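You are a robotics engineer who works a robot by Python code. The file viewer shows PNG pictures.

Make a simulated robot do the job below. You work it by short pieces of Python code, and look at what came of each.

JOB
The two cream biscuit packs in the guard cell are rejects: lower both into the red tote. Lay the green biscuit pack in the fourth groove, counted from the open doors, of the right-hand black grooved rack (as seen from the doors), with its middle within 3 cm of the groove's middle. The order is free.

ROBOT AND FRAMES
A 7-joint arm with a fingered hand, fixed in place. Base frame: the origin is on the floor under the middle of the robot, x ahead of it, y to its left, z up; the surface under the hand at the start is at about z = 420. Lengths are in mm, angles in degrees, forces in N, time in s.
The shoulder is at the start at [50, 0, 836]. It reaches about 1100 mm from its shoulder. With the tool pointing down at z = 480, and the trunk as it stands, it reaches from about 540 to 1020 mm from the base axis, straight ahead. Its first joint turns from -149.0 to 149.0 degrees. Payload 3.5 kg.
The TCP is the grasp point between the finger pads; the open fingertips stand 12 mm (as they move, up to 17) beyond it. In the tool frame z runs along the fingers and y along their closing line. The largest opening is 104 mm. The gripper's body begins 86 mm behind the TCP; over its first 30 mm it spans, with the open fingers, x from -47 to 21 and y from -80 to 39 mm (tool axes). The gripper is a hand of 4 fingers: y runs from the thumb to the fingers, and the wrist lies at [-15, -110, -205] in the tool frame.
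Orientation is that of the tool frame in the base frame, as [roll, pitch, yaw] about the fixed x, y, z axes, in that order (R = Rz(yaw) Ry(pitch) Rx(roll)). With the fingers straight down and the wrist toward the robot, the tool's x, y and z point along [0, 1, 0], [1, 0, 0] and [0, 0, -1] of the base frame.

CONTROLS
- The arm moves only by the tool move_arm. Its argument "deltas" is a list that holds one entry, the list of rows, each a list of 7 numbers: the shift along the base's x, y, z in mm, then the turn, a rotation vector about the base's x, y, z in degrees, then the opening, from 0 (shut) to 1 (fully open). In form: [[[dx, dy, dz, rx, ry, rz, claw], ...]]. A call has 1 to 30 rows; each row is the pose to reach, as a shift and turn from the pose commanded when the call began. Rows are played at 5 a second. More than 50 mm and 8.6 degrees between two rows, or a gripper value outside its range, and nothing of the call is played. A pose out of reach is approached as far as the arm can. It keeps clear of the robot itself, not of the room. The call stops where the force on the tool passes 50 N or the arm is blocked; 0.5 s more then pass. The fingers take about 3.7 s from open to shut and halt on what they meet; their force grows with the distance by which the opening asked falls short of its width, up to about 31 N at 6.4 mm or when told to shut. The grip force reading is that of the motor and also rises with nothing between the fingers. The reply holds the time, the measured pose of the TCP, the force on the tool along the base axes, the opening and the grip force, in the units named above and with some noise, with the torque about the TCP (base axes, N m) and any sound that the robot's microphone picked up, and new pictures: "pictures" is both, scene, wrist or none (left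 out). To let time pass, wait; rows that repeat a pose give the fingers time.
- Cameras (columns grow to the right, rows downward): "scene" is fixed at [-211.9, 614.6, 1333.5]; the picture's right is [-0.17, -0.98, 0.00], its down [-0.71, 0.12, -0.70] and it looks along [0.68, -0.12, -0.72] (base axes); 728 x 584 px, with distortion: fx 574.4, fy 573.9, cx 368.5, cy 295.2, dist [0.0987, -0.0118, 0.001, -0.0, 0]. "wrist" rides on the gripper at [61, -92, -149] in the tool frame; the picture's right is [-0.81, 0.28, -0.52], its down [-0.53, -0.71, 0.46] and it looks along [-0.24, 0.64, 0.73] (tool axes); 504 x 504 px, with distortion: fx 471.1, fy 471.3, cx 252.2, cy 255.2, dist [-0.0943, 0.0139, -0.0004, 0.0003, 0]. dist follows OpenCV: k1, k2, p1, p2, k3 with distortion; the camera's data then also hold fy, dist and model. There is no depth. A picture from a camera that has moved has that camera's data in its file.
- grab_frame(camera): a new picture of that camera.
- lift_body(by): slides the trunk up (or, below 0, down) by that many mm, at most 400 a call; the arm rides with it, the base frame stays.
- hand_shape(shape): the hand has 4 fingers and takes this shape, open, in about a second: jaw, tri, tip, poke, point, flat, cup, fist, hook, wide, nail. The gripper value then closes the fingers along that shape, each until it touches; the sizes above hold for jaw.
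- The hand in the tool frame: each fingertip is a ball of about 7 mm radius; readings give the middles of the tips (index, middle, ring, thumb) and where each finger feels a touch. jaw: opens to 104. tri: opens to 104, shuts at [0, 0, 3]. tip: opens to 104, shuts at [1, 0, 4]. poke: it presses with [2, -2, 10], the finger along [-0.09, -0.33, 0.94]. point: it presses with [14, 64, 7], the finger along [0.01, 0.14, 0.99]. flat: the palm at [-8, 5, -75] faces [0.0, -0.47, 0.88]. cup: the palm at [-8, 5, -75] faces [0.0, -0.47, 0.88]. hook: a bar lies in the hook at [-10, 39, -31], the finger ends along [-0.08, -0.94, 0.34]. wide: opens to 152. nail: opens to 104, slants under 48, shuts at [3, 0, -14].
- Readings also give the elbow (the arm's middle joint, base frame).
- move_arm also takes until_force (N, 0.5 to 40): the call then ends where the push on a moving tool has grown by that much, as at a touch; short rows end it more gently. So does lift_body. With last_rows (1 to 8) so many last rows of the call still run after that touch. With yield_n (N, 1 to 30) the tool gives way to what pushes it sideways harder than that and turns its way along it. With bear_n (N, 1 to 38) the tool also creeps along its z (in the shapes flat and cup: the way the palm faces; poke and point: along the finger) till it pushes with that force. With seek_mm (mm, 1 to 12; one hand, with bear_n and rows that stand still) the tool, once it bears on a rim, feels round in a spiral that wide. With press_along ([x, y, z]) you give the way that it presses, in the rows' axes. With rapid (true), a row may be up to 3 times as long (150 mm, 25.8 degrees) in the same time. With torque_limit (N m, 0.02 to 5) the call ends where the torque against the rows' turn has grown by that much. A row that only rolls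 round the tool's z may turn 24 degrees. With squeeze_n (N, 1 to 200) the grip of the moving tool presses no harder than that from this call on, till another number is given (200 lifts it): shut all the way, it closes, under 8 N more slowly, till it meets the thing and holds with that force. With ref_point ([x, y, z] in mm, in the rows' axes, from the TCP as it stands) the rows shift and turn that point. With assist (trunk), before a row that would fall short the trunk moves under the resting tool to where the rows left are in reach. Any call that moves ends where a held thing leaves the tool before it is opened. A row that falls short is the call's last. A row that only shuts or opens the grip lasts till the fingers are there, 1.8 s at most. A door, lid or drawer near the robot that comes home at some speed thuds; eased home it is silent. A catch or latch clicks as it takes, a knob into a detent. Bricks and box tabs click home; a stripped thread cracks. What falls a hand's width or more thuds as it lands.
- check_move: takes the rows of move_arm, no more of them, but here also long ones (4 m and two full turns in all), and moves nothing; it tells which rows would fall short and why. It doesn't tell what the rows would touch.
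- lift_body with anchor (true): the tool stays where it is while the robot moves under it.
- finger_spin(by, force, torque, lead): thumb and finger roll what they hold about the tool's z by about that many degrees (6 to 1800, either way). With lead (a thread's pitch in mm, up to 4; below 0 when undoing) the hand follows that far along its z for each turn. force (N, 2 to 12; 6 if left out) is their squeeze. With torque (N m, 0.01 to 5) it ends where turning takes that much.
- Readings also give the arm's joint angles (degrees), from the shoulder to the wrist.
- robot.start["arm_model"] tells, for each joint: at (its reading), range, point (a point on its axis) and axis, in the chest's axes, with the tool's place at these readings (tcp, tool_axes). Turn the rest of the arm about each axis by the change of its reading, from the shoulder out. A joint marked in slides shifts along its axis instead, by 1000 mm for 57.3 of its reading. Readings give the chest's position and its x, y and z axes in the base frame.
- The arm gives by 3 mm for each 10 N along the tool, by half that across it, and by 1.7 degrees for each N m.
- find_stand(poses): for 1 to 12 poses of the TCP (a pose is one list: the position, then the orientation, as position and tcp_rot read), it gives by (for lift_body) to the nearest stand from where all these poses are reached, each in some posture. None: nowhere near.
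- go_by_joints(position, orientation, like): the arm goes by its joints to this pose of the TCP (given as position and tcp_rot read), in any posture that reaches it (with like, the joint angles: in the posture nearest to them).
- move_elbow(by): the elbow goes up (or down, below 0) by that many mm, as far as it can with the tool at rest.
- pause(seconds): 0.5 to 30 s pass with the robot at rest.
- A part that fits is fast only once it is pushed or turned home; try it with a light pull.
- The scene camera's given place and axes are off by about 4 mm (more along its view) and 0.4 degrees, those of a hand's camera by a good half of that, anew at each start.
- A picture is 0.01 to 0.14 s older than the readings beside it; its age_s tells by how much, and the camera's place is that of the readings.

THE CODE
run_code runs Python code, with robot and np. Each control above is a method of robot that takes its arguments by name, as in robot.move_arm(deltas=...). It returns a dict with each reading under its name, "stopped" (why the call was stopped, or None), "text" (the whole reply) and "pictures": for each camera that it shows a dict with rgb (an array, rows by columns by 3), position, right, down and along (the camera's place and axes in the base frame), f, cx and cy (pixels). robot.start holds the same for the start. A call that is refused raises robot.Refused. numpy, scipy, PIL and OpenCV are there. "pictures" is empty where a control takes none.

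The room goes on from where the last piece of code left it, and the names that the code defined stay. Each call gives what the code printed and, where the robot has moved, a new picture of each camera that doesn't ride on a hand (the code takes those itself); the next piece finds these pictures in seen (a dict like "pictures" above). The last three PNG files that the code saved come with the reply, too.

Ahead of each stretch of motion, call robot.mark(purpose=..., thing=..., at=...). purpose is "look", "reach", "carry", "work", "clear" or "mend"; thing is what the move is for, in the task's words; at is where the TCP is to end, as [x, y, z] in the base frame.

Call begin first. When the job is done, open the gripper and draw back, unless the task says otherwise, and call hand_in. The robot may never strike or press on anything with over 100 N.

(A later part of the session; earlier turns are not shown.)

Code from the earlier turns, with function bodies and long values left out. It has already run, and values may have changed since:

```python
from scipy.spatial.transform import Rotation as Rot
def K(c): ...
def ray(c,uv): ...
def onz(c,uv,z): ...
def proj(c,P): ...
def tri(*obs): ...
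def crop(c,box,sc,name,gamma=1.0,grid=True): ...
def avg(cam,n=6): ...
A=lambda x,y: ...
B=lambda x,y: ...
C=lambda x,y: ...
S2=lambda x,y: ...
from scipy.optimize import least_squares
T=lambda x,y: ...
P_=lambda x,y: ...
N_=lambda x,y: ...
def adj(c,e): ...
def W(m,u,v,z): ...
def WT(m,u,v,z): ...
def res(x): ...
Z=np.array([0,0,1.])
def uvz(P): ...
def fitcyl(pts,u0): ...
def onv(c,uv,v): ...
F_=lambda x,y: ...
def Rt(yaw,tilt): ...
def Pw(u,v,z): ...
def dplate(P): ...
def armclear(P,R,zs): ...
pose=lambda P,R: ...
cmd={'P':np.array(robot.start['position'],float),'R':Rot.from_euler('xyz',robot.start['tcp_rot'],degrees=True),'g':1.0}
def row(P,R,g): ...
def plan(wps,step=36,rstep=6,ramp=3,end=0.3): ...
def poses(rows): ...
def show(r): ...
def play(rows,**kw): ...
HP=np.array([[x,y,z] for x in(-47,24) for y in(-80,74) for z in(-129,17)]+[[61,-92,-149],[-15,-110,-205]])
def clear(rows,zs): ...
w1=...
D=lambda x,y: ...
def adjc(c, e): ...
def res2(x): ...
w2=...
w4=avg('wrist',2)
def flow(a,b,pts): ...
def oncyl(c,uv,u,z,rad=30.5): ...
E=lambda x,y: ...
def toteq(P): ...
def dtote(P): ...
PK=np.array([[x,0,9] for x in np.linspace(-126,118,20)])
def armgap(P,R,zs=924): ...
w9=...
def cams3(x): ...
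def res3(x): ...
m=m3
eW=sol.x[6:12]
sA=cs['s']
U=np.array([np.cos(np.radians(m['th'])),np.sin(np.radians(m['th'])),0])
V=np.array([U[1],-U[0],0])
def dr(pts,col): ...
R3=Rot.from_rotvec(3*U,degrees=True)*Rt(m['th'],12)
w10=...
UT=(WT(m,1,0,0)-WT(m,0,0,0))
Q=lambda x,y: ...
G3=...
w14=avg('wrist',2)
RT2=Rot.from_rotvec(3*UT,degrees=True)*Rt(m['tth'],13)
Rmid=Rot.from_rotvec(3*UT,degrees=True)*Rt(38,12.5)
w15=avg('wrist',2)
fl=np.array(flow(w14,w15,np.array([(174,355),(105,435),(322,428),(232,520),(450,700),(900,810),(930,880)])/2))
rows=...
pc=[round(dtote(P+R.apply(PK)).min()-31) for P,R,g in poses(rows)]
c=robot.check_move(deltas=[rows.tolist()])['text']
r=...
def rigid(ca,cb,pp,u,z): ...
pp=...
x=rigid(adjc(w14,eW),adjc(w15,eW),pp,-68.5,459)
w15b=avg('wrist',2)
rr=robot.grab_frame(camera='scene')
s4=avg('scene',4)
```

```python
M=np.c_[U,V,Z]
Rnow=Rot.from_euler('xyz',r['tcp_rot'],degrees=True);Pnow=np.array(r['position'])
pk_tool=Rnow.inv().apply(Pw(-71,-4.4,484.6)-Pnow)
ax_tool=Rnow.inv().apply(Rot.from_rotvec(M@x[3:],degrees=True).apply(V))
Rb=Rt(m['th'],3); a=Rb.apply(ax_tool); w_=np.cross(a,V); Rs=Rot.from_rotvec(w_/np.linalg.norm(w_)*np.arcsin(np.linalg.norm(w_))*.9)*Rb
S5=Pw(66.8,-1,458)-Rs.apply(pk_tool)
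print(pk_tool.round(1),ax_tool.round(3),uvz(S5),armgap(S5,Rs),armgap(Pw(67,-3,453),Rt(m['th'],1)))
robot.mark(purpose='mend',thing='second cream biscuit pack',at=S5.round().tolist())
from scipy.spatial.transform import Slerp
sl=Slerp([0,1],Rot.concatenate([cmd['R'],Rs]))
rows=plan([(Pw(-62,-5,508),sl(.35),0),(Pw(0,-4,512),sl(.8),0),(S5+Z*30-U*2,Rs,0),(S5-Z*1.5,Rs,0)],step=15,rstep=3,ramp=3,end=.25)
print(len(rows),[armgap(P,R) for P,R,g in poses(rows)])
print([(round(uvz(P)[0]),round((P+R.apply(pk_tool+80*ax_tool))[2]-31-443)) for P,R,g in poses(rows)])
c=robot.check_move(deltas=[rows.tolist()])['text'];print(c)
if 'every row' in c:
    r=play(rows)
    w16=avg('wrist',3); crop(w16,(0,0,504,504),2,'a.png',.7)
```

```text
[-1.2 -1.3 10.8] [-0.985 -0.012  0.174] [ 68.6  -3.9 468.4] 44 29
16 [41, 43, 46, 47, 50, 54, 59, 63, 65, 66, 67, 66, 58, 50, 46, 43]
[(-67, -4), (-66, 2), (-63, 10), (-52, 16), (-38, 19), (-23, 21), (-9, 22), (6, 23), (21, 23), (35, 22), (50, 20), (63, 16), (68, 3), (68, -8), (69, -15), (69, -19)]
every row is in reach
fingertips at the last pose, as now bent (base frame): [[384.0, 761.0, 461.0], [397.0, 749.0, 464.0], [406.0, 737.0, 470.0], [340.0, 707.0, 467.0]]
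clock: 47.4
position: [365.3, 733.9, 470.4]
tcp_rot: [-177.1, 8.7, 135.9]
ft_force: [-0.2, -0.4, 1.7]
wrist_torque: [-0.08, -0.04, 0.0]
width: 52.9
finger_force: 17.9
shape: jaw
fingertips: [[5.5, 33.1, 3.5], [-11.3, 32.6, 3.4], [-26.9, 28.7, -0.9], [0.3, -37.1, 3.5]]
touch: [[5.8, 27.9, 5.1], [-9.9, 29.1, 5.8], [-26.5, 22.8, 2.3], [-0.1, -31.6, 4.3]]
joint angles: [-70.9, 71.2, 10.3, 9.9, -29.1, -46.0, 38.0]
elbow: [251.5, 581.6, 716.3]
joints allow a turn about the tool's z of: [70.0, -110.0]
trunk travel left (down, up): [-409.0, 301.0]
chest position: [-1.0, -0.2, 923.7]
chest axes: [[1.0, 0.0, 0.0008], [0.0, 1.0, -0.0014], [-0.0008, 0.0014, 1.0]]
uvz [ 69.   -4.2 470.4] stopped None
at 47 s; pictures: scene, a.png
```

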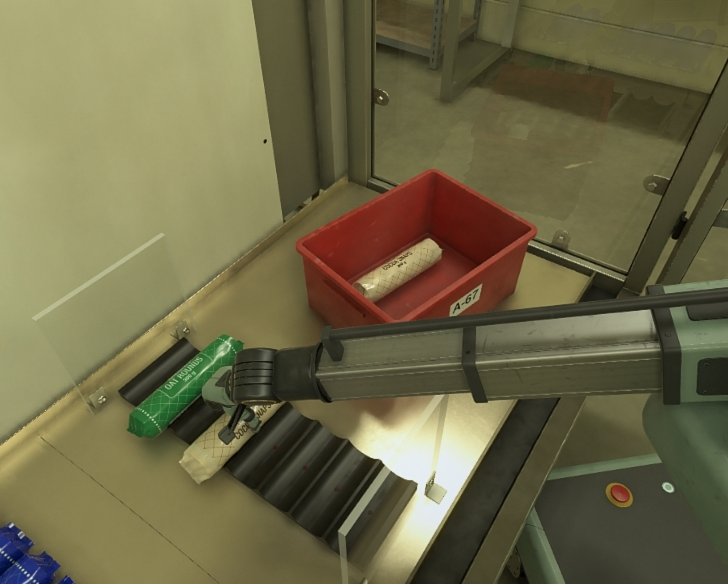

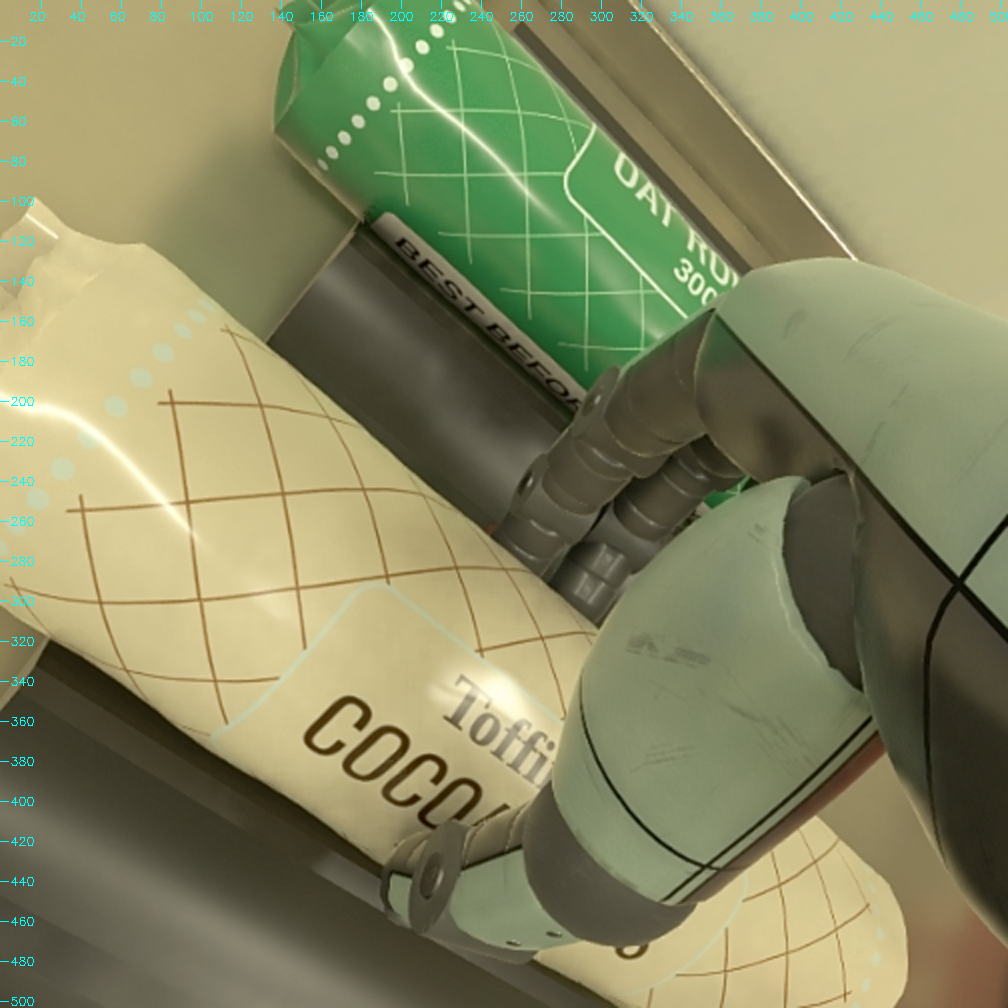

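```python
cz=adjc(w16,eW)
e=[uvz(oncyl(cz,E(*p),67,459,31)) for p in [(171,403),(81,510),(868,905)]];print(e)
vc=(e[0][1]+e[2][1])/2; print('pack middle v',vc)
R5=Rot.from_rotvec(3*U,degrees=True)*Rt(m['th'],1)
G5=Pw(66.5,vc-2.5,453)
robot.mark(purpose='mend',thing='second cream biscuit pack',at=G5.round().tolist())
P0=cmd['P'].copy();R0=cmd['R'];sl=Slerp([0,1],Rot.concatenate([R0,R5]))
rows=[row(P0,R0,.8)]+[row(P0+(G5-P0)*b,sl(a),.8) for a,b in [(.15,.05),(.45,.25),(.75,.55),(.95,.85),(1,1)]]
c=robot.check_move(deltas=[rows])['text'];print(c)
if 'every row' in c and abs(vc)<15:
    r=play(rows)
    w17=avg('wrist',3); crop(w17,(0,0,504,504),2,'a.png',.7)
```

```text
[array([ 65.4, -86.8, 490. ]), array([ 46.8, -87.4, 482.5]), array([ 69.8,  89.8, 489.9])]
pack middle v 1.5
every row is in reach
fingertips at the last pose, as now bent (base frame): [[385.0, 758.0, 450.0], [397.0, 746.0, 450.0], [406.0, 732.0, 452.0], [340.0, 704.0, 452.0]]
clock: 51.0
position: [365.9, 730.3, 454.7]
tcp_rot: [-179.0, -3.0, 135.3]
ft_force: [-0.2, 0.2, -0.3]
wrist_torque: [0.0, 0.01, -0.03]
width: 85.0
finger_force: 0.0
shape: jaw
fingertips: [[5.6, 49.0, 3.8], [-11.2, 48.0, 3.8], [-28.2, 48.9, 0.1], [0.9, -48.8, 2.5]]
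joint angles: [-67.8, 69.1, 9.8, 9.4, -18.5, -35.8, 35.4]
elbow: [271.6, 550.8, 696.5]
joints allow a turn about the tool's z of: [90.0, -110.0]
trunk travel left (down, up): [-409.0, 301.0]
chest position: [-1.0, -0.2, 923.6]
chest axes: [[1.0, 0.0, 0.0007], [0.0, 1.0, -0.0014], [-0.0007, 0.0014, 1.0]]
uvz [ 66.9  -1.2 454.7] stopped None
at 51 s; pictures: scene, a.png
```

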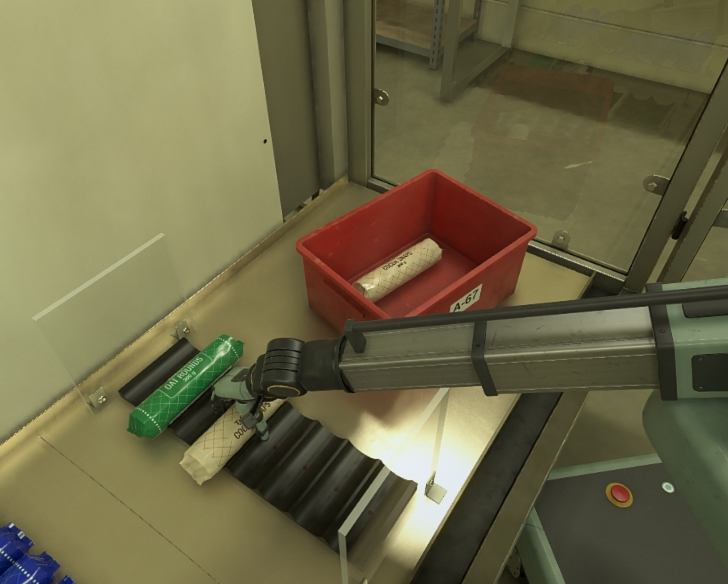

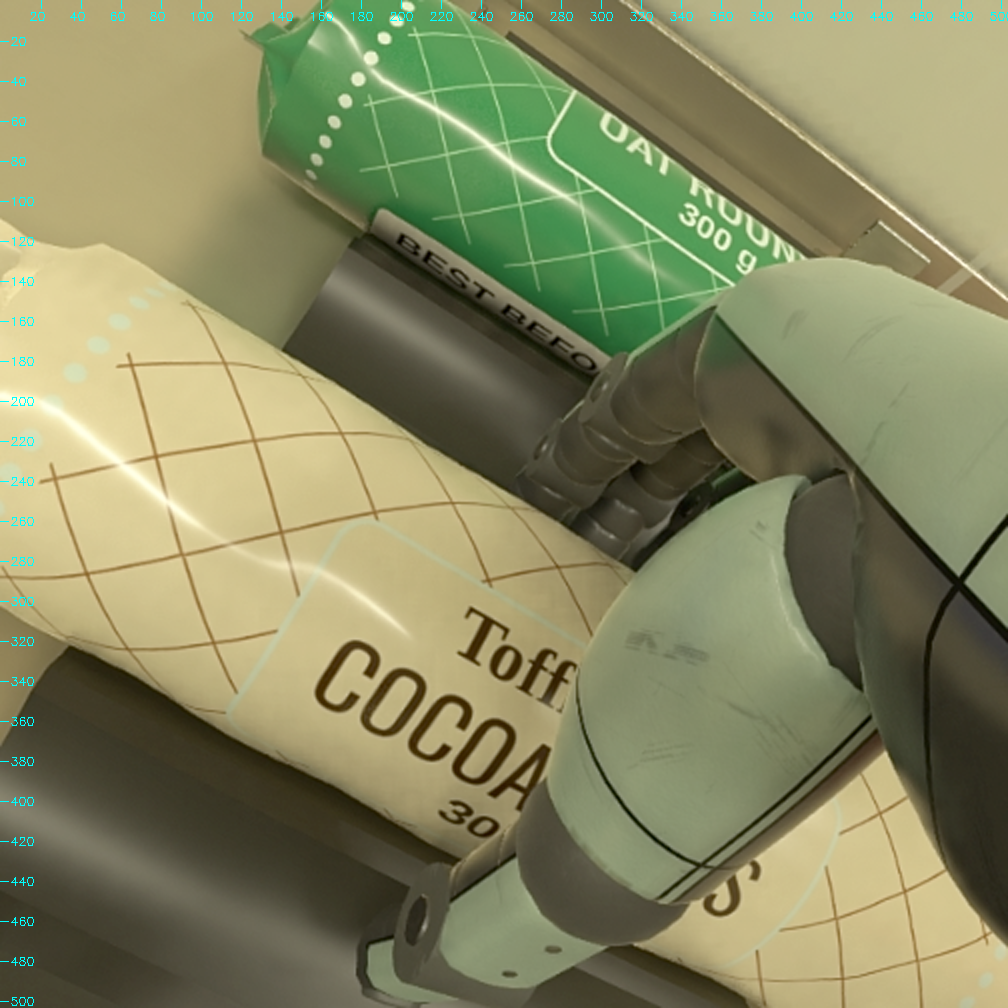

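```python
r=play([row(G5,R5,0)],squeeze_n=18)
w18=avg('wrist',2); crop(w18,(0,0,504,504),2,'a.png',.7)
```

```text
clock: 53.1
position: [365.3, 729.1, 453.6]
tcp_rot: [-179.1, -3.2, 135.3]
ft_force: [0.8, 0.2, 0.6]
mean force: [0.23, 0.33, 0.06]
wrist_torque: [0.0, 0.02, 0.01]
width: 54.0
finger_force: 18.3
shape: jaw
fingertips: [[5.3, 32.9, 4.3], [-10.9, 33.0, 3.5], [-27.4, 32.7, -0.3], [0.4, -37.7, 3.5]]
touch: [[5.8, 28.8, 2.4], [-11.5, 28.5, 2.5], [-27.4, 27.6, -1.2], [1.0, -33.1, 1.6]]
joint angles: [-67.7, 69.0, 9.8, 9.4, -18.3, -35.7, 35.2]
elbow: [273.1, 550.6, 699.7]
joints allow a turn about the tool's z of: [90.0, -110.0]
trunk travel left (down, up): [-409.0, 301.0]
chest position: [-0.9, -0.1, 923.6]
chest axes: [[1.0, 0.0, 0.0007], [0.0, 1.0, -0.0015], [-0.0007, 0.0015, 1.0]]
uvz [ 65.6  -0.8 453.6] stopped None
at 53 s; pictures: scene, a.png
```

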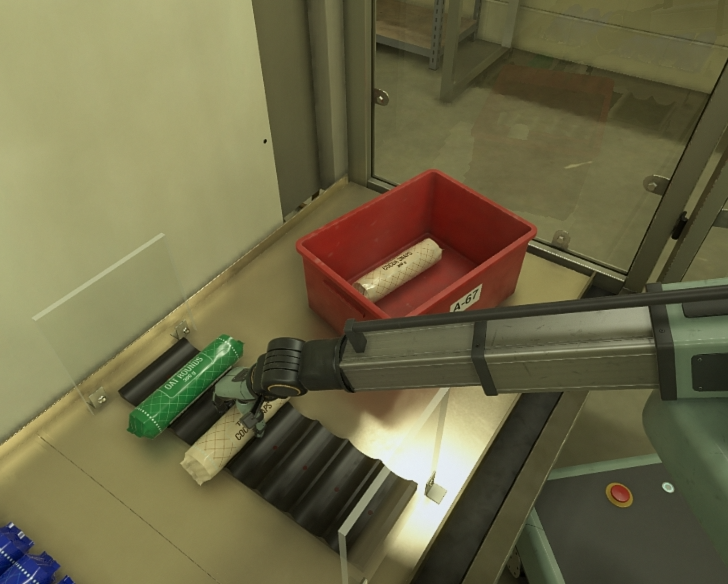

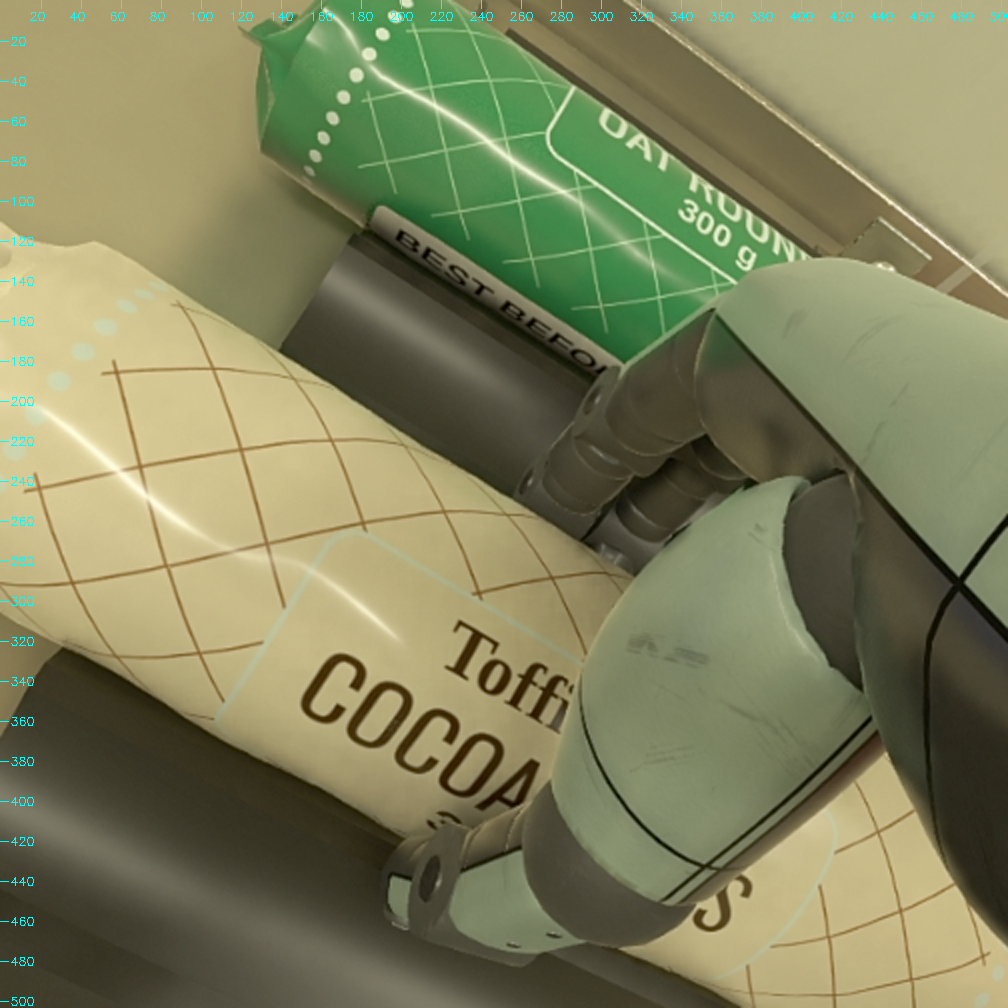

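```python
RT2=Rot.from_rotvec(3*UT,degrees=True)*Rt(m['tth'],11)
Rmid=Rot.from_rotvec(3*UT,degrees=True)*Rt(38,7)
robot.mark(purpose='carry',thing='second cream biscuit pack',at=WT(m,-48,-3,449).round().tolist())
r=play([row(G5+Z*z,R5,0) for z in (3,9,18,28,35)])
w19=avg('wrist',2); fl=np.array(flow(w18,w19,np.array([(117,372),(240,450),(364,524),(480,594),(340,690),(470,645),(880,835),(920,930)])/2)); print(fl.round(1).tolist())
crop(w19,(0,0,504,504),2,'b.png',.7)
PK=np.array([[x_,-2,-6] for x_ in np.linspace(-126,122,20)])
rows=plan([(G5+Z*95,R5,0),(Pw(62,12,620),R5,0),(Pw(45,110,676),R5,0),(Pw(5,300,680),Rmid,0),(WT(m,-48,-12,635),RT2,0),(WT(m,-48,-3,555),RT2,0),(WT(m,-48,-3,466),RT2,0)],step=32,ramp=3)
pc=[round(dtote(P+R.apply(PK)).min()-31) for P,R,g in poses(rows)]; print(len(rows),pc)
c=robot.check_move(deltas=[rows.tolist()])['text'];print(c)
if not r['stopped'] and r['width']>52 and np.median(np.abs(fl))<3 and 'every row' in c and min(pc)>20:
    r=play(rows)
    w20=avg('wrist',3); crop(w20,(0,0,504,504),2,'a.png',.7)
```

```text
clock: 54.6
position: [365.9, 729.6, 488.4]
tcp_rot: [-178.9, -3.1, 135.2]
ft_force: [0.0, 0.3, -2.7]
wrist_torque: [0.0, 0.01, 0.01]
width: 53.9
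finger_force: 17.8
shape: jaw
fingertips: [[4.7, 32.5, 4.1], [-10.9, 33.0, 3.5], [-27.4, 32.7, -0.3], [0.8, -37.8, 2.8]]
touch: [[5.4, 27.9, 3.9], [-11.0, 27.1, 3.3], [-27.5, 28.0, -0.3], [1.0, -33.6, 2.7]]
joint angles: [-67.7, 71.6, 9.5, 9.0, -17.3, -38.1, 34.0]
elbow: [273.3, 547.6, 727.7]
joints allow a turn about the tool's z of: [100.0, -120.0]
trunk travel left (down, up): [-409.0, 301.0]
chest position: [-0.9, -0.0, 923.6]
chest axes: [[1.0, 0.0, 0.0006], [0.0, 1.0, -0.0016], [-0.0006, 0.0016, 1.0]]
uvz [ 66.4  -0.7 488.4] stopped None
[[0.1, 0.3], [-0.2, 0.4], [-0.4, 0.5], [-0.5, 0.7], [-0.7, 0.5], [-0.7, 0.8], [-0.6, 1.7], [-0.9, 1.6]]
27 [108, 108, 108, 106, 100, 92, 78, 65, 55, 49, 51, 54, 56, 58, 60, 61, 59, 53, 47, 46, 36, 32, 33, 33, 33, 33, 33]
every row is in reach
fingertips at the last pose, as now bent (base frame): [[625.0, 357.0, 457.0], [633.0, 343.0, 456.0], [643.0, 329.0, 459.0], [568.0, 317.0, 471.0]]
clock: 60.6
position: [601.5, 336.0, 467.3]
tcp_rot: [-169.0, -3.0, 121.4]
ft_force: [-0.2, -0.8, -2.2]
wrist_torque: [0.02, 0.0, 0.0]
width: 52.8
finger_force: 17.7
shape: jaw
fingertips: [[5.9, 33.7, 4.3], [-10.9, 33.0, 3.5], [-27.4, 32.9, 0.6], [0.8, -37.8, 2.8]]
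touch: [[5.6, 29.1, 2.4], [-10.7, 28.6, 2.2], [-27.2, 28.3, -1.3], [1.0, -32.5, 3.0]]
joint angles: [-28.6, 67.8, 6.6, 6.2, 5.8, -42.1, -5.4]
elbow: [474.7, 231.5, 728.2]
joints allow a turn about the tool's z of: [150.0, -150.0]
trunk travel left (down, up): [-409.0, 301.0]
chest position: [0.5, 1.2, 924.0]
chest axes: [[1.0, 0.0, 0.0002], [0.0, 1.0, -0.0009], [-0.0002, 0.0009, 1.0]]
uvz [-46.5 443.9 467.3] stopped None
at 61 s; pictures: scene, b.png, a.png
```

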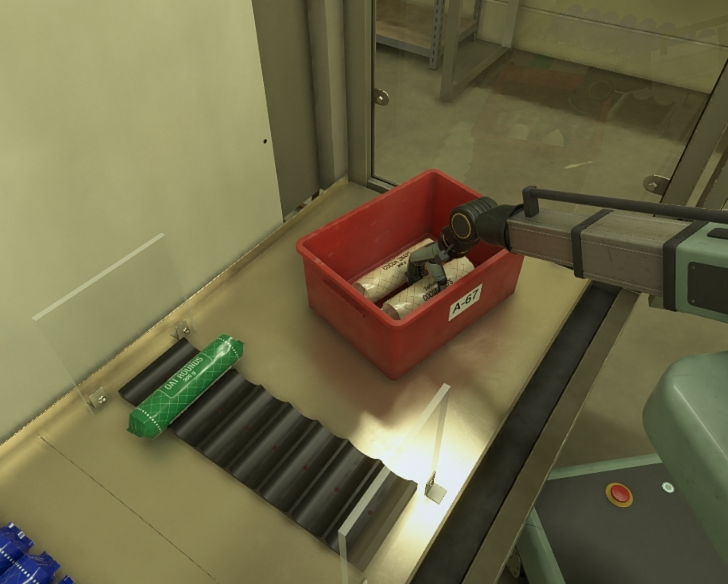

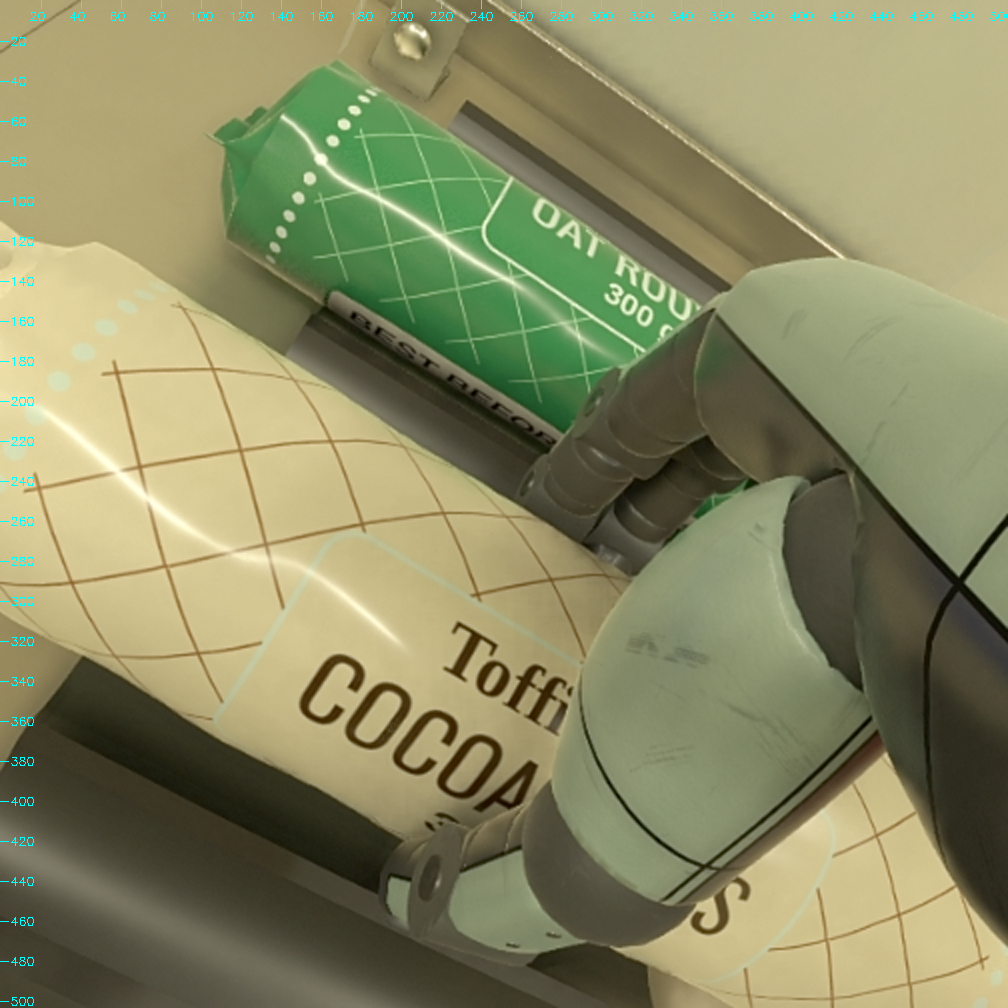

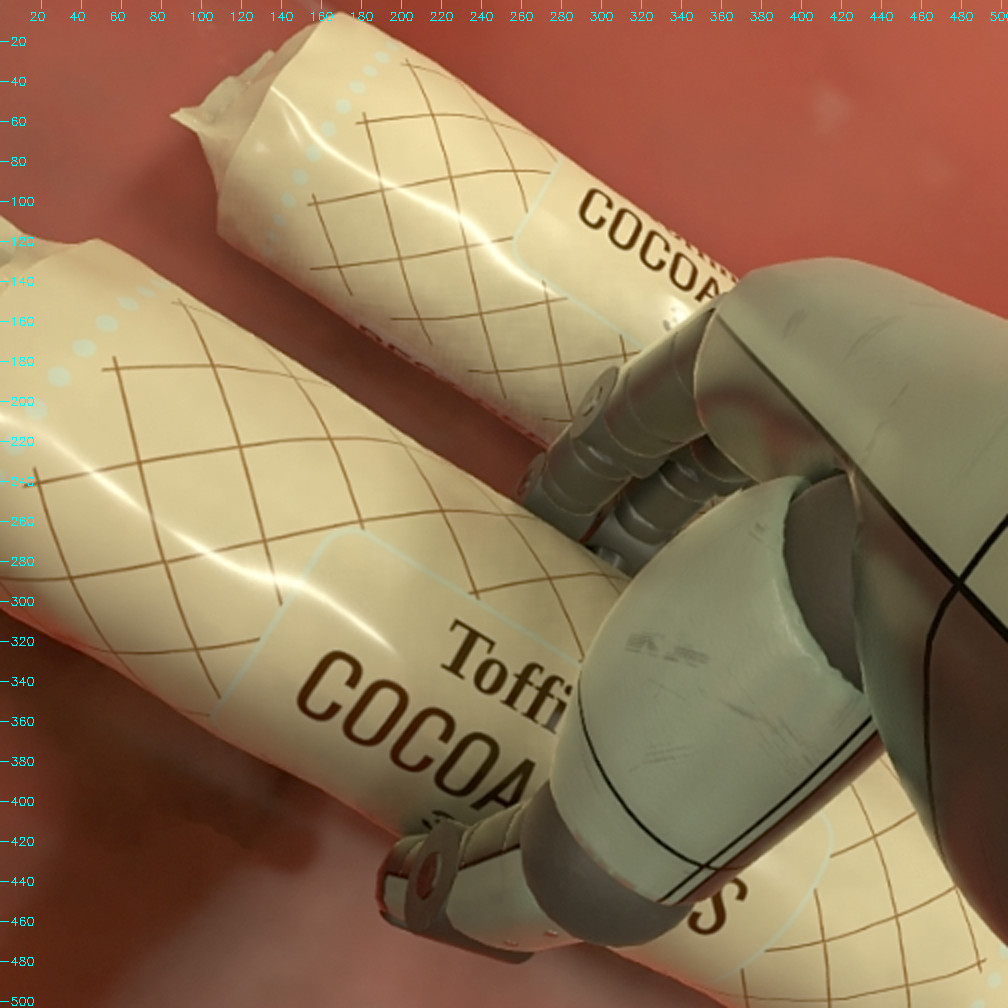

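```python
r=play([row(WT(m,-48,-3,z),RT2,0) for z in (462,457.5,454,451.5,449.7,448.5)],until_force=6)
```

```text
clock: 62.2
position: [601.6, 336.1, 450.3]
tcp_rot: [-169.1, -3.0, 121.3]
ft_force: [1.1, 1.4, 0.3]
wrist_torque: [0.03, 0.0, -0.02]
width: 51.8
finger_force: 17.3
shape: jaw
fingertips: [[5.9, 33.7, 4.3], [-10.9, 33.0, 3.5], [-27.4, 32.9, 0.6], [0.8, -37.8, 2.8]]
touch: [[6.4, 27.8, 3.0], [-10.9, 28.4, 2.7], [-26.6, 27.8, -1.3], [1.4, -32.6, 3.0]]
joint angles: [-28.6, 66.5, 6.7, 6.4, 5.9, -40.7, -5.6]
elbow: [477.1, 233.7, 711.7]
joints allow a turn about the tool's z of: [160.0, -150.0]
trunk travel left (down, up): [-409.0, 301.0]
chest position: [0.3, 1.1, 924.1]
chest axes: [[1.0, 0.0, 0.0004], [0.0, 1.0, -0.0008], [-0.0004, 0.0008, 1.0]]
uvz [-46.4 443.9 450.3] stopped None
at 62 s; pictures: scene
```

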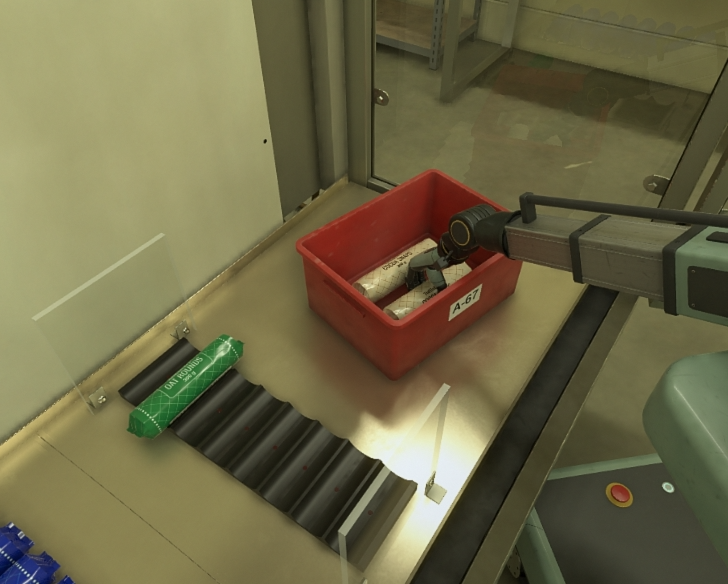

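```python
c1,c2,c9,c10,c17,c19,c4=[adjc(w,eW) for w in(w1,w2,w9,w10,w17,w19,w4)]
ug=3*m['p']
print(fitcyl([(c1,D(470,330)),(c1,D(715,501)),(c1,D(280,464)),(c1,D(345,505)),(c2,D(612,84)),(c2,D(930,337)),(c2,D(360,246)),(c2,D(440,305)),(c19,E(452,120)),(c19,E(690,300)),(c19,E(250,253)),(c19,E(320,302)),(c4,E(422,172)),(c4,E(650,340)),(c4,E(240,286)),(c4,E(305,333))],ug))
print('rings',[uvz(oncyl(c,p,ug,461,31)).tolist() for c,p in [(c1,D(346,388)),(c2,D(442,149)),(c9,D(559,66)),(c17,E(345,101)),(c10,D(1241,287)),(adjc(w15,eW),E(969,236))]])
print('rings scene',[uvz(oncyl(sA,A(*p),ug,461,31)).tolist() for p in [(283,469),(603,184)]])
for tl,z in((2,456),(5,457),(7,458)):
    Rg=Rot.from_rotvec(3*U,degrees=True)*Rt(m['th'],tl)
    print(tl,armgap(Pw(0,-2,z),Rg),robot.check_move(deltas=[[row(cmd['P']+Z*230,cmd['R'],0),row(Pw(0,-2,680),Rg,0),row(Pw(0,-2,z-4),Rg,0)]])['text'].split('\n')[0])
Rg=Rot.from_rotvec(3*U,degrees=True)*Rt(m['th'],2)
print(armgap(Pw(ug,-2,454),Rg),robot.check_move(deltas=[[row(cmd['P']+Z*230,cmd['R'],0),row(Pw(ug,-2,680),Rg,0),row(Pw(ug,-2,451),Rg,0)]])['text'])
```

```text
(array([200.4, 462.8,  30.1]), array([-1.3, -1.2,  1.6,  1.4, -0.9, -1.8, -0.2,  0.5,  3.1, -1. , -1. ,
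        0.4,  1.6,  1.4, -1.7, -0.7, -0.2]))
rings [[178.9, -94.1, 483.2], [175.7, -92.4, 479.6], [173.0, -91.9, 475.3], [172.7, -93.3, 474.6], [169.6, 93.5, 462.5], [175.6, 93.0, 479.5]]
rings scene [[185.7, -93.4, 488.2], [185.0, 94.3, 487.8]]
2 12 would fall short: row 3 (row 3: the arm would meet the robot's body; short by 13.0 mm and 0.0 degrees; the last pose is in reach with the trunk moved by -50.0 mm; with assist the robot looks for a place from which the rows are in reach)
5 20 every row is in reach
7 26 every row is in reach
52 every row is in reach
fingertips at the last pose, as now bent (base frame): [[479.0, 853.0, 447.0], [491.0, 841.0, 446.0], [502.0, 830.0, 449.0], [432.0, 800.0, 450.0]]
at 62 s; pictures: scene
```

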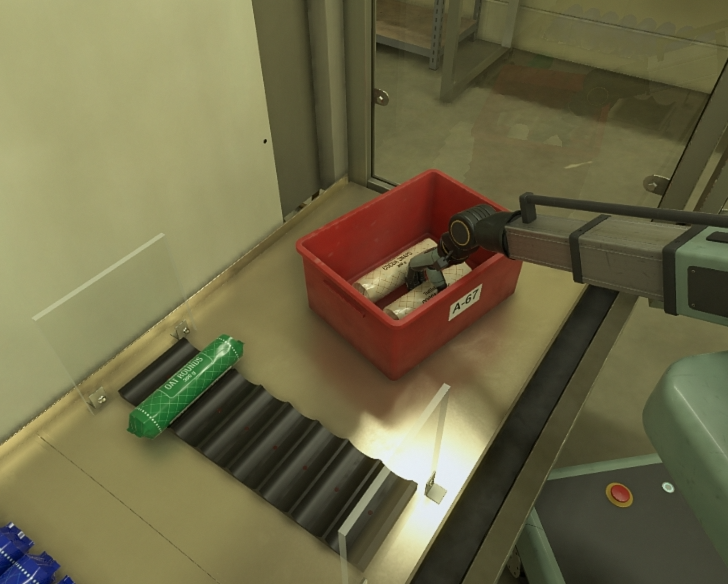

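```python
Rg=Rot.from_rotvec(3*U,degrees=True)*Rt(m['th'],5)
G7=Pw(ug+.5,-2.5,456)
P0=cmd['P'].copy();R0=cmd['R']
robot.mark(purpose='clear',thing='second cream biscuit pack',at=WT(m,-30,-5,600).round().tolist())
r=play([row(P0,R0,.74)])
w21=avg('wrist',2); crop(w21,(0,0,504,504),2,'b.png',.7)
up=-R0.apply([0,0,1])
rows=plan([(P0+up*55,R0,.74),(WT(m,-28,-5,580),R0,.78),(WT(m,-5,-70,658),Rot.from_rotvec(3*UT,degrees=True)*Rt(35,9),.85),(Pw(110,190,665),Rot.from_rotvec(3*U,degrees=True)*Rt(42,6),.85),(Pw(190,20,600),Rg,.85),(G7+Z*60,Rg,.85),(G7,Rg,.85)],step=38,ramp=4,end=.15)
pc=[round(dtote(P+R.apply(HP)).min()) for P,R,g in poses(rows)]
print(len(rows),pc,[armgap(P,R) for P,R,g in poses(rows)])
c=robot.check_move(deltas=[rows.tolist()])['text'];print(c)
if 'every row' in c and r['width']>70:
    robot.mark(purpose='reach',thing='green biscuit pack',at=G7.round().tolist())
    r=play(rows)
    w22=avg('wrist',3); crop(w22,(0,0,504,504),2,'a.png',.7)
```

```text
clock: 63.6
position: [601.9, 334.3, 450.1]
tcp_rot: [-169.1, -3.0, 121.3]
ft_force: [-1.2, -0.9, 0.1]
mean force: [0.15, 0.22, 0.6]
wrist_torque: [0.02, -0.08, -0.04]
width: 77.5
finger_force: 0.1
shape: jaw
fingertips: [[5.6, 44.7, 3.5], [-10.5, 46.1, 3.8], [-27.0, 45.8, 0.3], [0.4, -48.4, 2.8]]
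touch: [-, [-10.5, 67.8, -34.9], -, -]
joint angles: [-28.6, 66.3, 6.7, 6.4, 5.9, -40.5, -5.6]
elbow: [477.5, 230.0, 713.0]
joints allow a turn about the tool's z of: [160.0, -150.0]
trunk travel left (down, up): [-409.0, 301.0]
chest position: [0.3, 1.0, 924.0]
chest axes: [[1.0, 0.0, 0.0004], [0.0, 1.0, -0.0008], [-0.0004, 0.0008, 1.0]]
uvz [-47.5 445.3 450.1] stopped None
26 [11, 15, 19, 23, 27, 33, 51, 73, 71, 48, 42, 45, 41, 59, 75, 98, 125, 154, 184, 209, 223, 230, 229, 227, 226, 226] [242, 245, 250, 256, 265, 271, 272, 269, 256, 242, 229, 217, 206, 197, 189, 181, 172, 164, 154, 140, 120, 99, 82, 70, 62, 59]
every row is in reach
fingertips at the last pose, as now bent (base frame): [[487.0, 863.0, 449.0], [499.0, 851.0, 448.0], [511.0, 840.0, 452.0], [426.0, 792.0, 458.0]]
clock: 69.4
position: [460.1, 825.9, 457.4]
tcp_rot: [-174.8, -3.2, 134.9]
ft_force: [-0.2, -0.2, -0.1]
wrist_torque: [-0.01, -0.03, 0.03]
width: 88.3
finger_force: 0.1
shape: jaw
fingertips: [[6.7, 51.1, 4.0], [-10.9, 50.5, 4.3], [-28.2, 50.9, 0.3], [0.8, -52.8, 3.1]]
joint angles: [-63.8, 73.0, 13.4, 13.1, -10.6, -42.3, 25.7]
elbow: [371.3, 655.0, 697.9]
joints allow a turn about the tool's z of: [10.0, -30.0]
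trunk travel left (down, up): [-409.0, 301.0]
chest position: [-1.6, 0.8, 923.8]
chest axes: [[1.0, 0.0, 0.0006], [0.0, 1.0, -0.0016], [-0.0006, 0.0016, 1.0]]
uvz [201.1  -1.9 457.4] stopped None
at 69 s; pictures: scene, b.png, a.png
```

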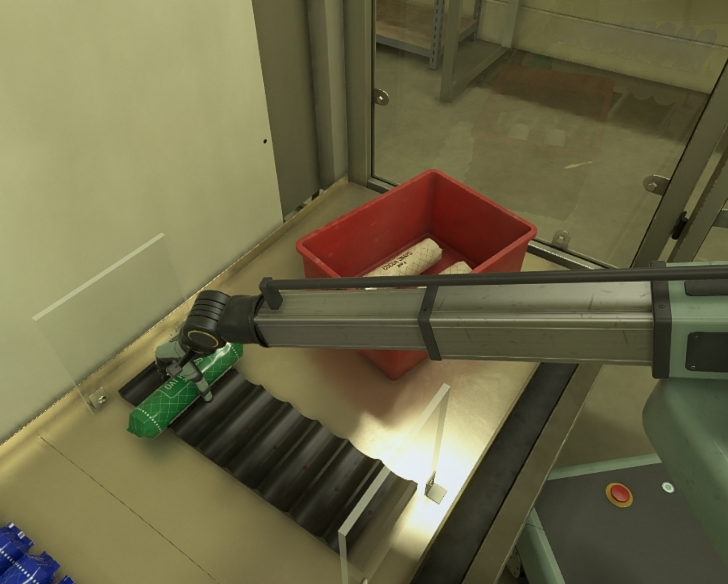

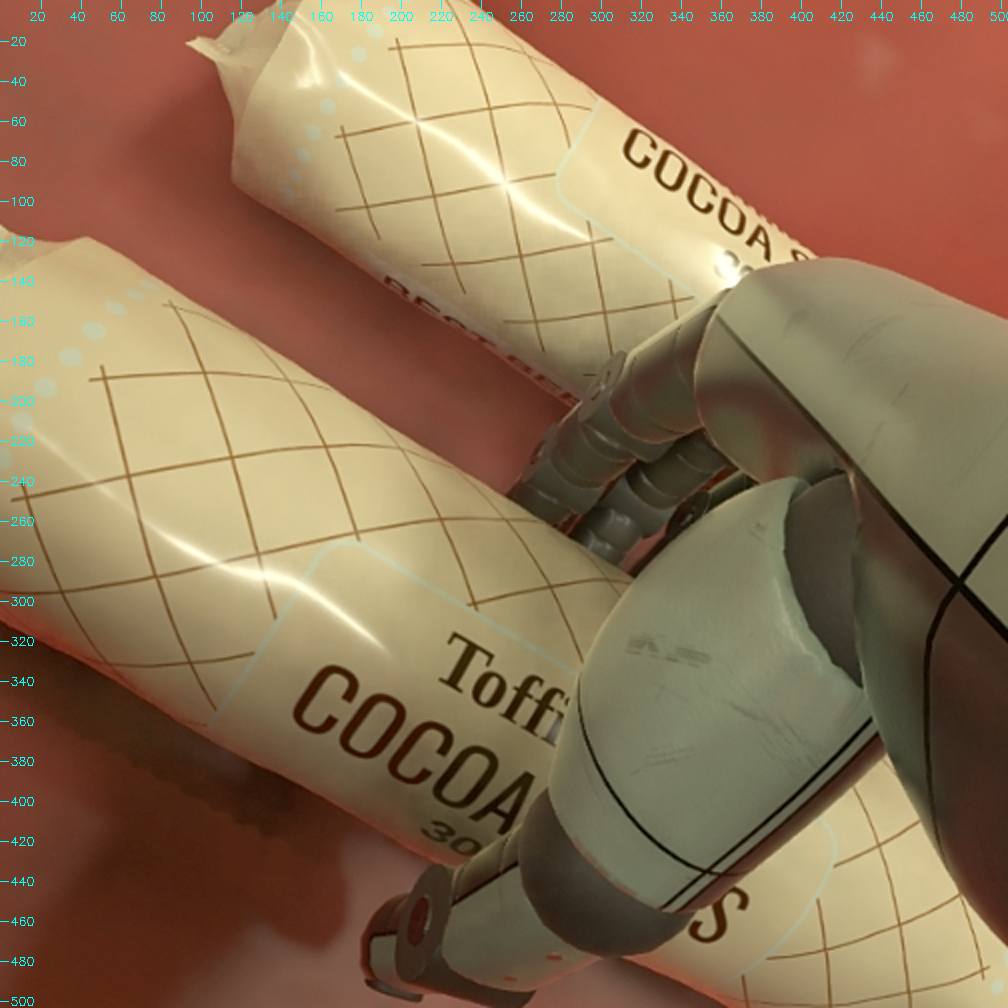

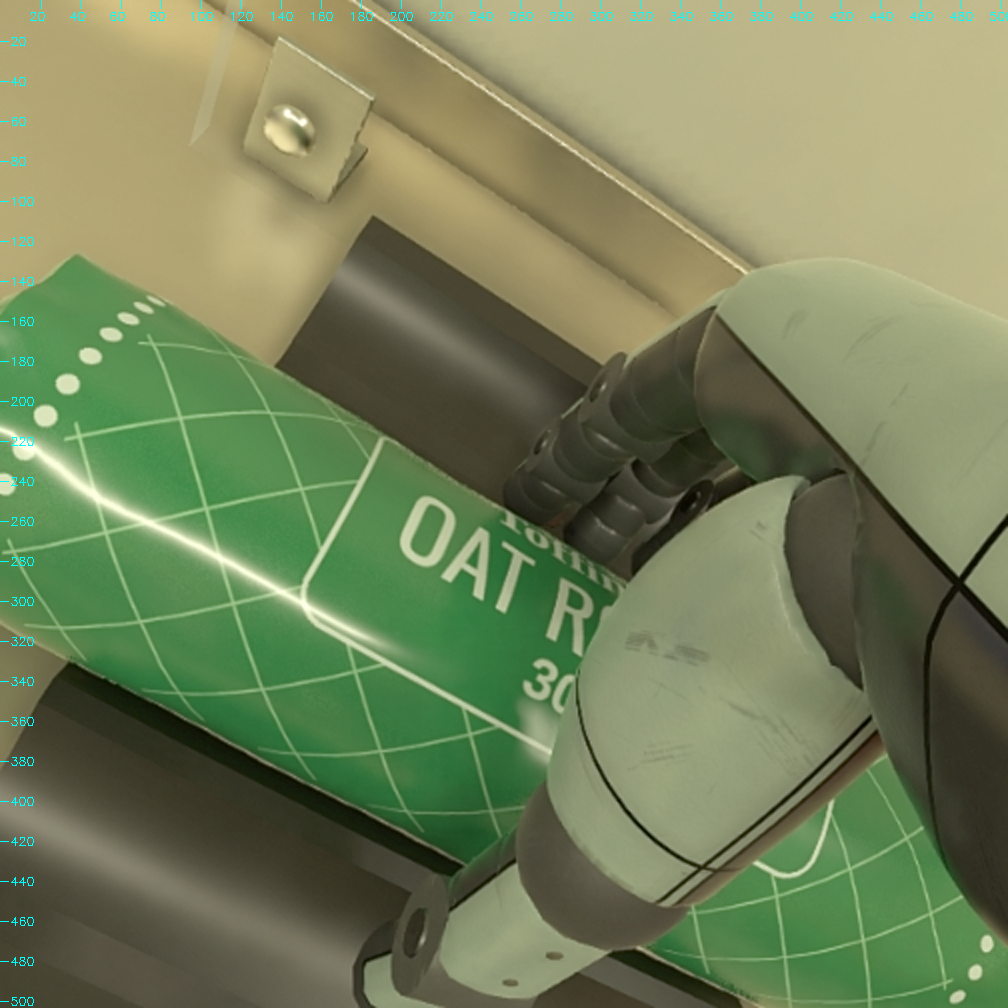

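```python
G7=Pw(ug-1.5,-2.5,455)
r=play([row(G7,Rg,.8),row(G7,Rg,0)],squeeze_n=18)
w23=avg('wrist',2); crop(w23,(0,0,504,504),2,'a.png',.7)
```

```text
clock: 71.4
position: [457.1, 825.3, 456.2]
tcp_rot: [-174.8, -3.3, 134.9]
ft_force: [0.5, 0.1, 0.5]
wrist_torque: [0.03, 0.0, 0.02]
width: 56.3
finger_force: 17.7
shape: jaw
fingertips: [[6.0, 35.0, 5.0], [-11.2, 35.4, 3.6], [-28.1, 34.8, 0.2], [0.1, -36.2, 2.5]]
touch: [[6.0, 29.7, 2.8], [-11.3, 31.1, 3.9], [-28.4, 30.5, -0.9], [0.2, -32.6, 3.1]]
joint angles: [-63.8, 72.9, 13.4, 13.1, -10.6, -42.1, 25.8]
elbow: [371.4, 654.9, 702.6]
joints allow a turn about the tool's z of: [10.0, -30.0]
trunk travel left (down, up): [-409.0, 301.0]
chest position: [-1.6, 0.8, 923.8]
chest axes: [[1.0, 0.0, 0.0005], [0.0, 1.0, -0.0016], [-0.0005, 0.0016, 1.0]]
uvz [198.6  -3.6 456.2] stopped None
at 71 s; pictures: scene, a.png
```

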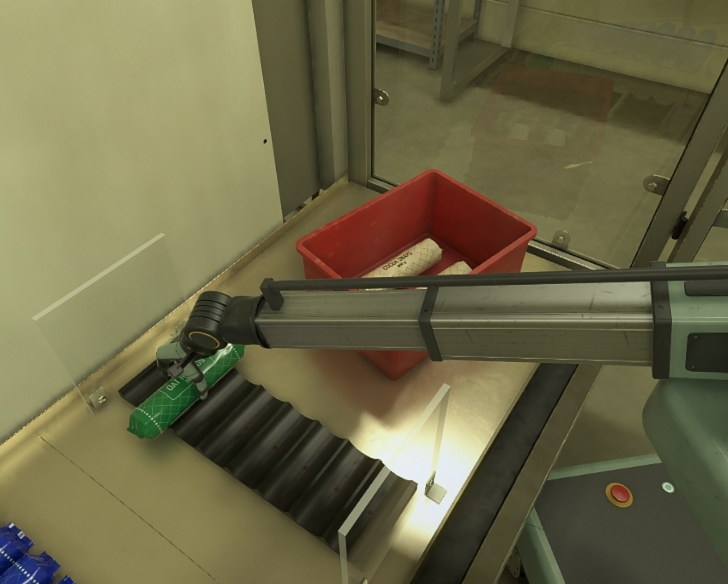

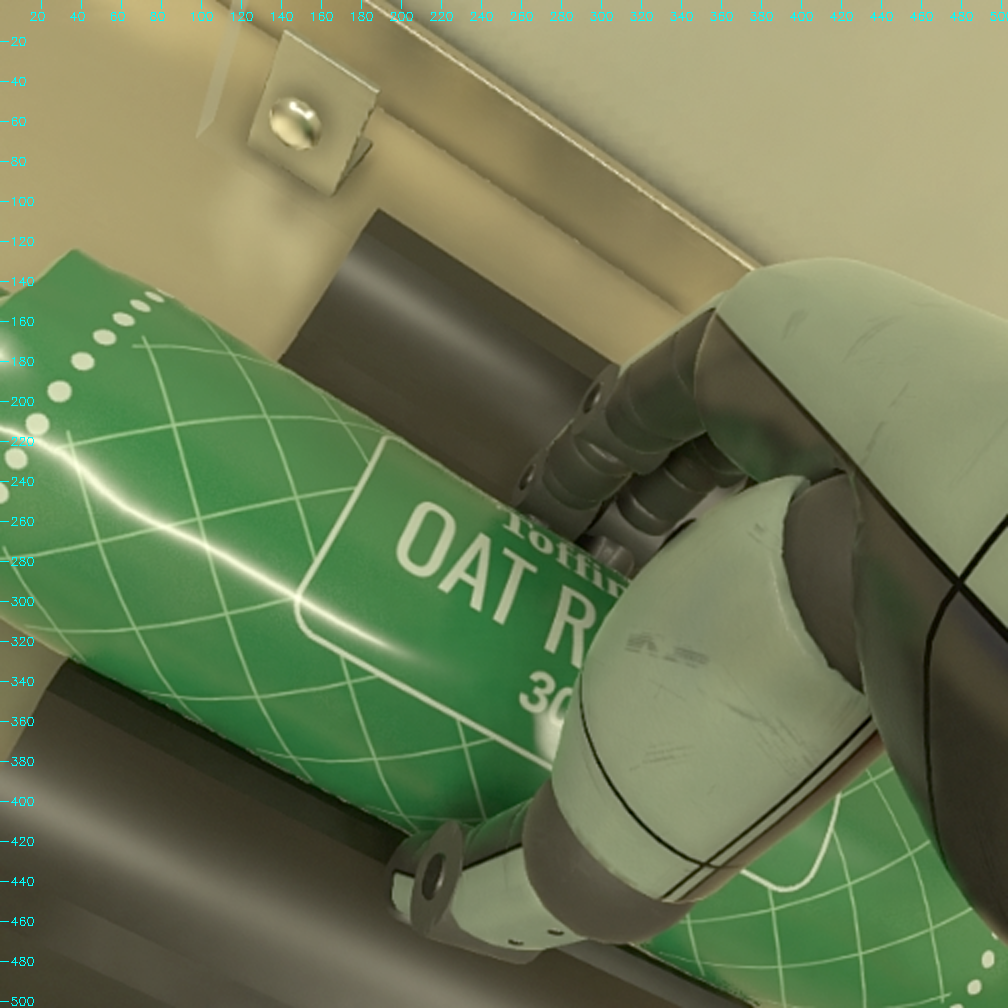

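```python
Rp=Rot.from_rotvec(3*U,degrees=True)*Rt(m['th']+.2,5.7)
G4=Pw(-1.5,-3,454)
robot.mark(purpose='carry',thing='green biscuit pack',at=G4.round().tolist())
rows=plan([(G7+Z*26,Rg,0),(Pw(160,-2.5,505),Rg,0),(Pw(40,-3,505),Rp,0),(G4+Z*30+U*1.5,Rp,0),(G4+Z*13,Rp,0)],step=20,ramp=4,end=.25)
rows=np.vstack([row(G7+Z*2.5,Rg,0),rows])
print(len(rows),[armgap(P,R) for P,R,g in poses(rows)])
c=robot.check_move(deltas=[rows.tolist()])['text'];print(c)
if 'every row' in c:
    r=play(rows)
    w24=avg('wrist',3); crop(w24,(0,0,504,504),2,'a.png',.7)
    print(flow(w23,w24,np.array([(83,361),(177,424),(300,600),(425,540),(540,695),(830,910),(975,985)])/2))
```

```text
18 [59, 61, 66, 74, 79, 81, 81, 81, 80, 79, 76, 71, 67, 58, 48, 39, 32, 29]
every row is in reach
fingertips at the last pose, as now bent (base frame): [[336.0, 712.0, 461.0], [348.0, 700.0, 460.0], [361.0, 689.0, 463.0], [291.0, 658.0, 469.0]]
clock: 75.5
position: [316.5, 682.6, 467.0]
tcp_rot: [-174.5, -3.0, 135.4]
ft_force: [-0.3, -0.1, -3.4]
wrist_torque: [0.02, 0.02, -0.01]
width: 55.7
finger_force: 18.4
shape: jaw
fingertips: [[5.9, 33.0, 4.3], [-11.2, 35.4, 3.6], [-28.1, 34.8, 0.2], [0.3, -36.5, 2.3]]
touch: [[6.1, 29.7, 3.2], [-11.2, 30.2, 2.7], [-27.6, 30.6, -1.2], [0.0, -32.3, 2.8]]
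joint angles: [-69.7, 69.3, 8.2, 8.0, -15.6, -40.2, 34.5]
elbow: [237.7, 508.5, 719.4]
joints allow a turn about the tool's z of: [120.0, -150.0]
trunk travel left (down, up): [-409.0, 301.0]
chest position: [-1.7, 0.7, 923.8]
chest axes: [[1.0, 0.0, 0.0007], [0.0, 1.0, -0.0016], [-0.0007, 0.0016, 1.0]]
uvz [ -1.7  -2.6 467. ] stopped None
[[-0.07999999821186066, -0.15000000596046448], [-0.18000000715255737, 0.10999999940395355], [-0.20999999344348907, -1.559999942779541], [-0.4699999988079071, 0.8199999928474426], [-0.7799999713897705, 0.9399999976158142], [-1.7400000095367432, 2.069999933242798], [-1.3899999856948853, 2.4100000858306885]]
at 75 s; pictures: scene, a.png
```

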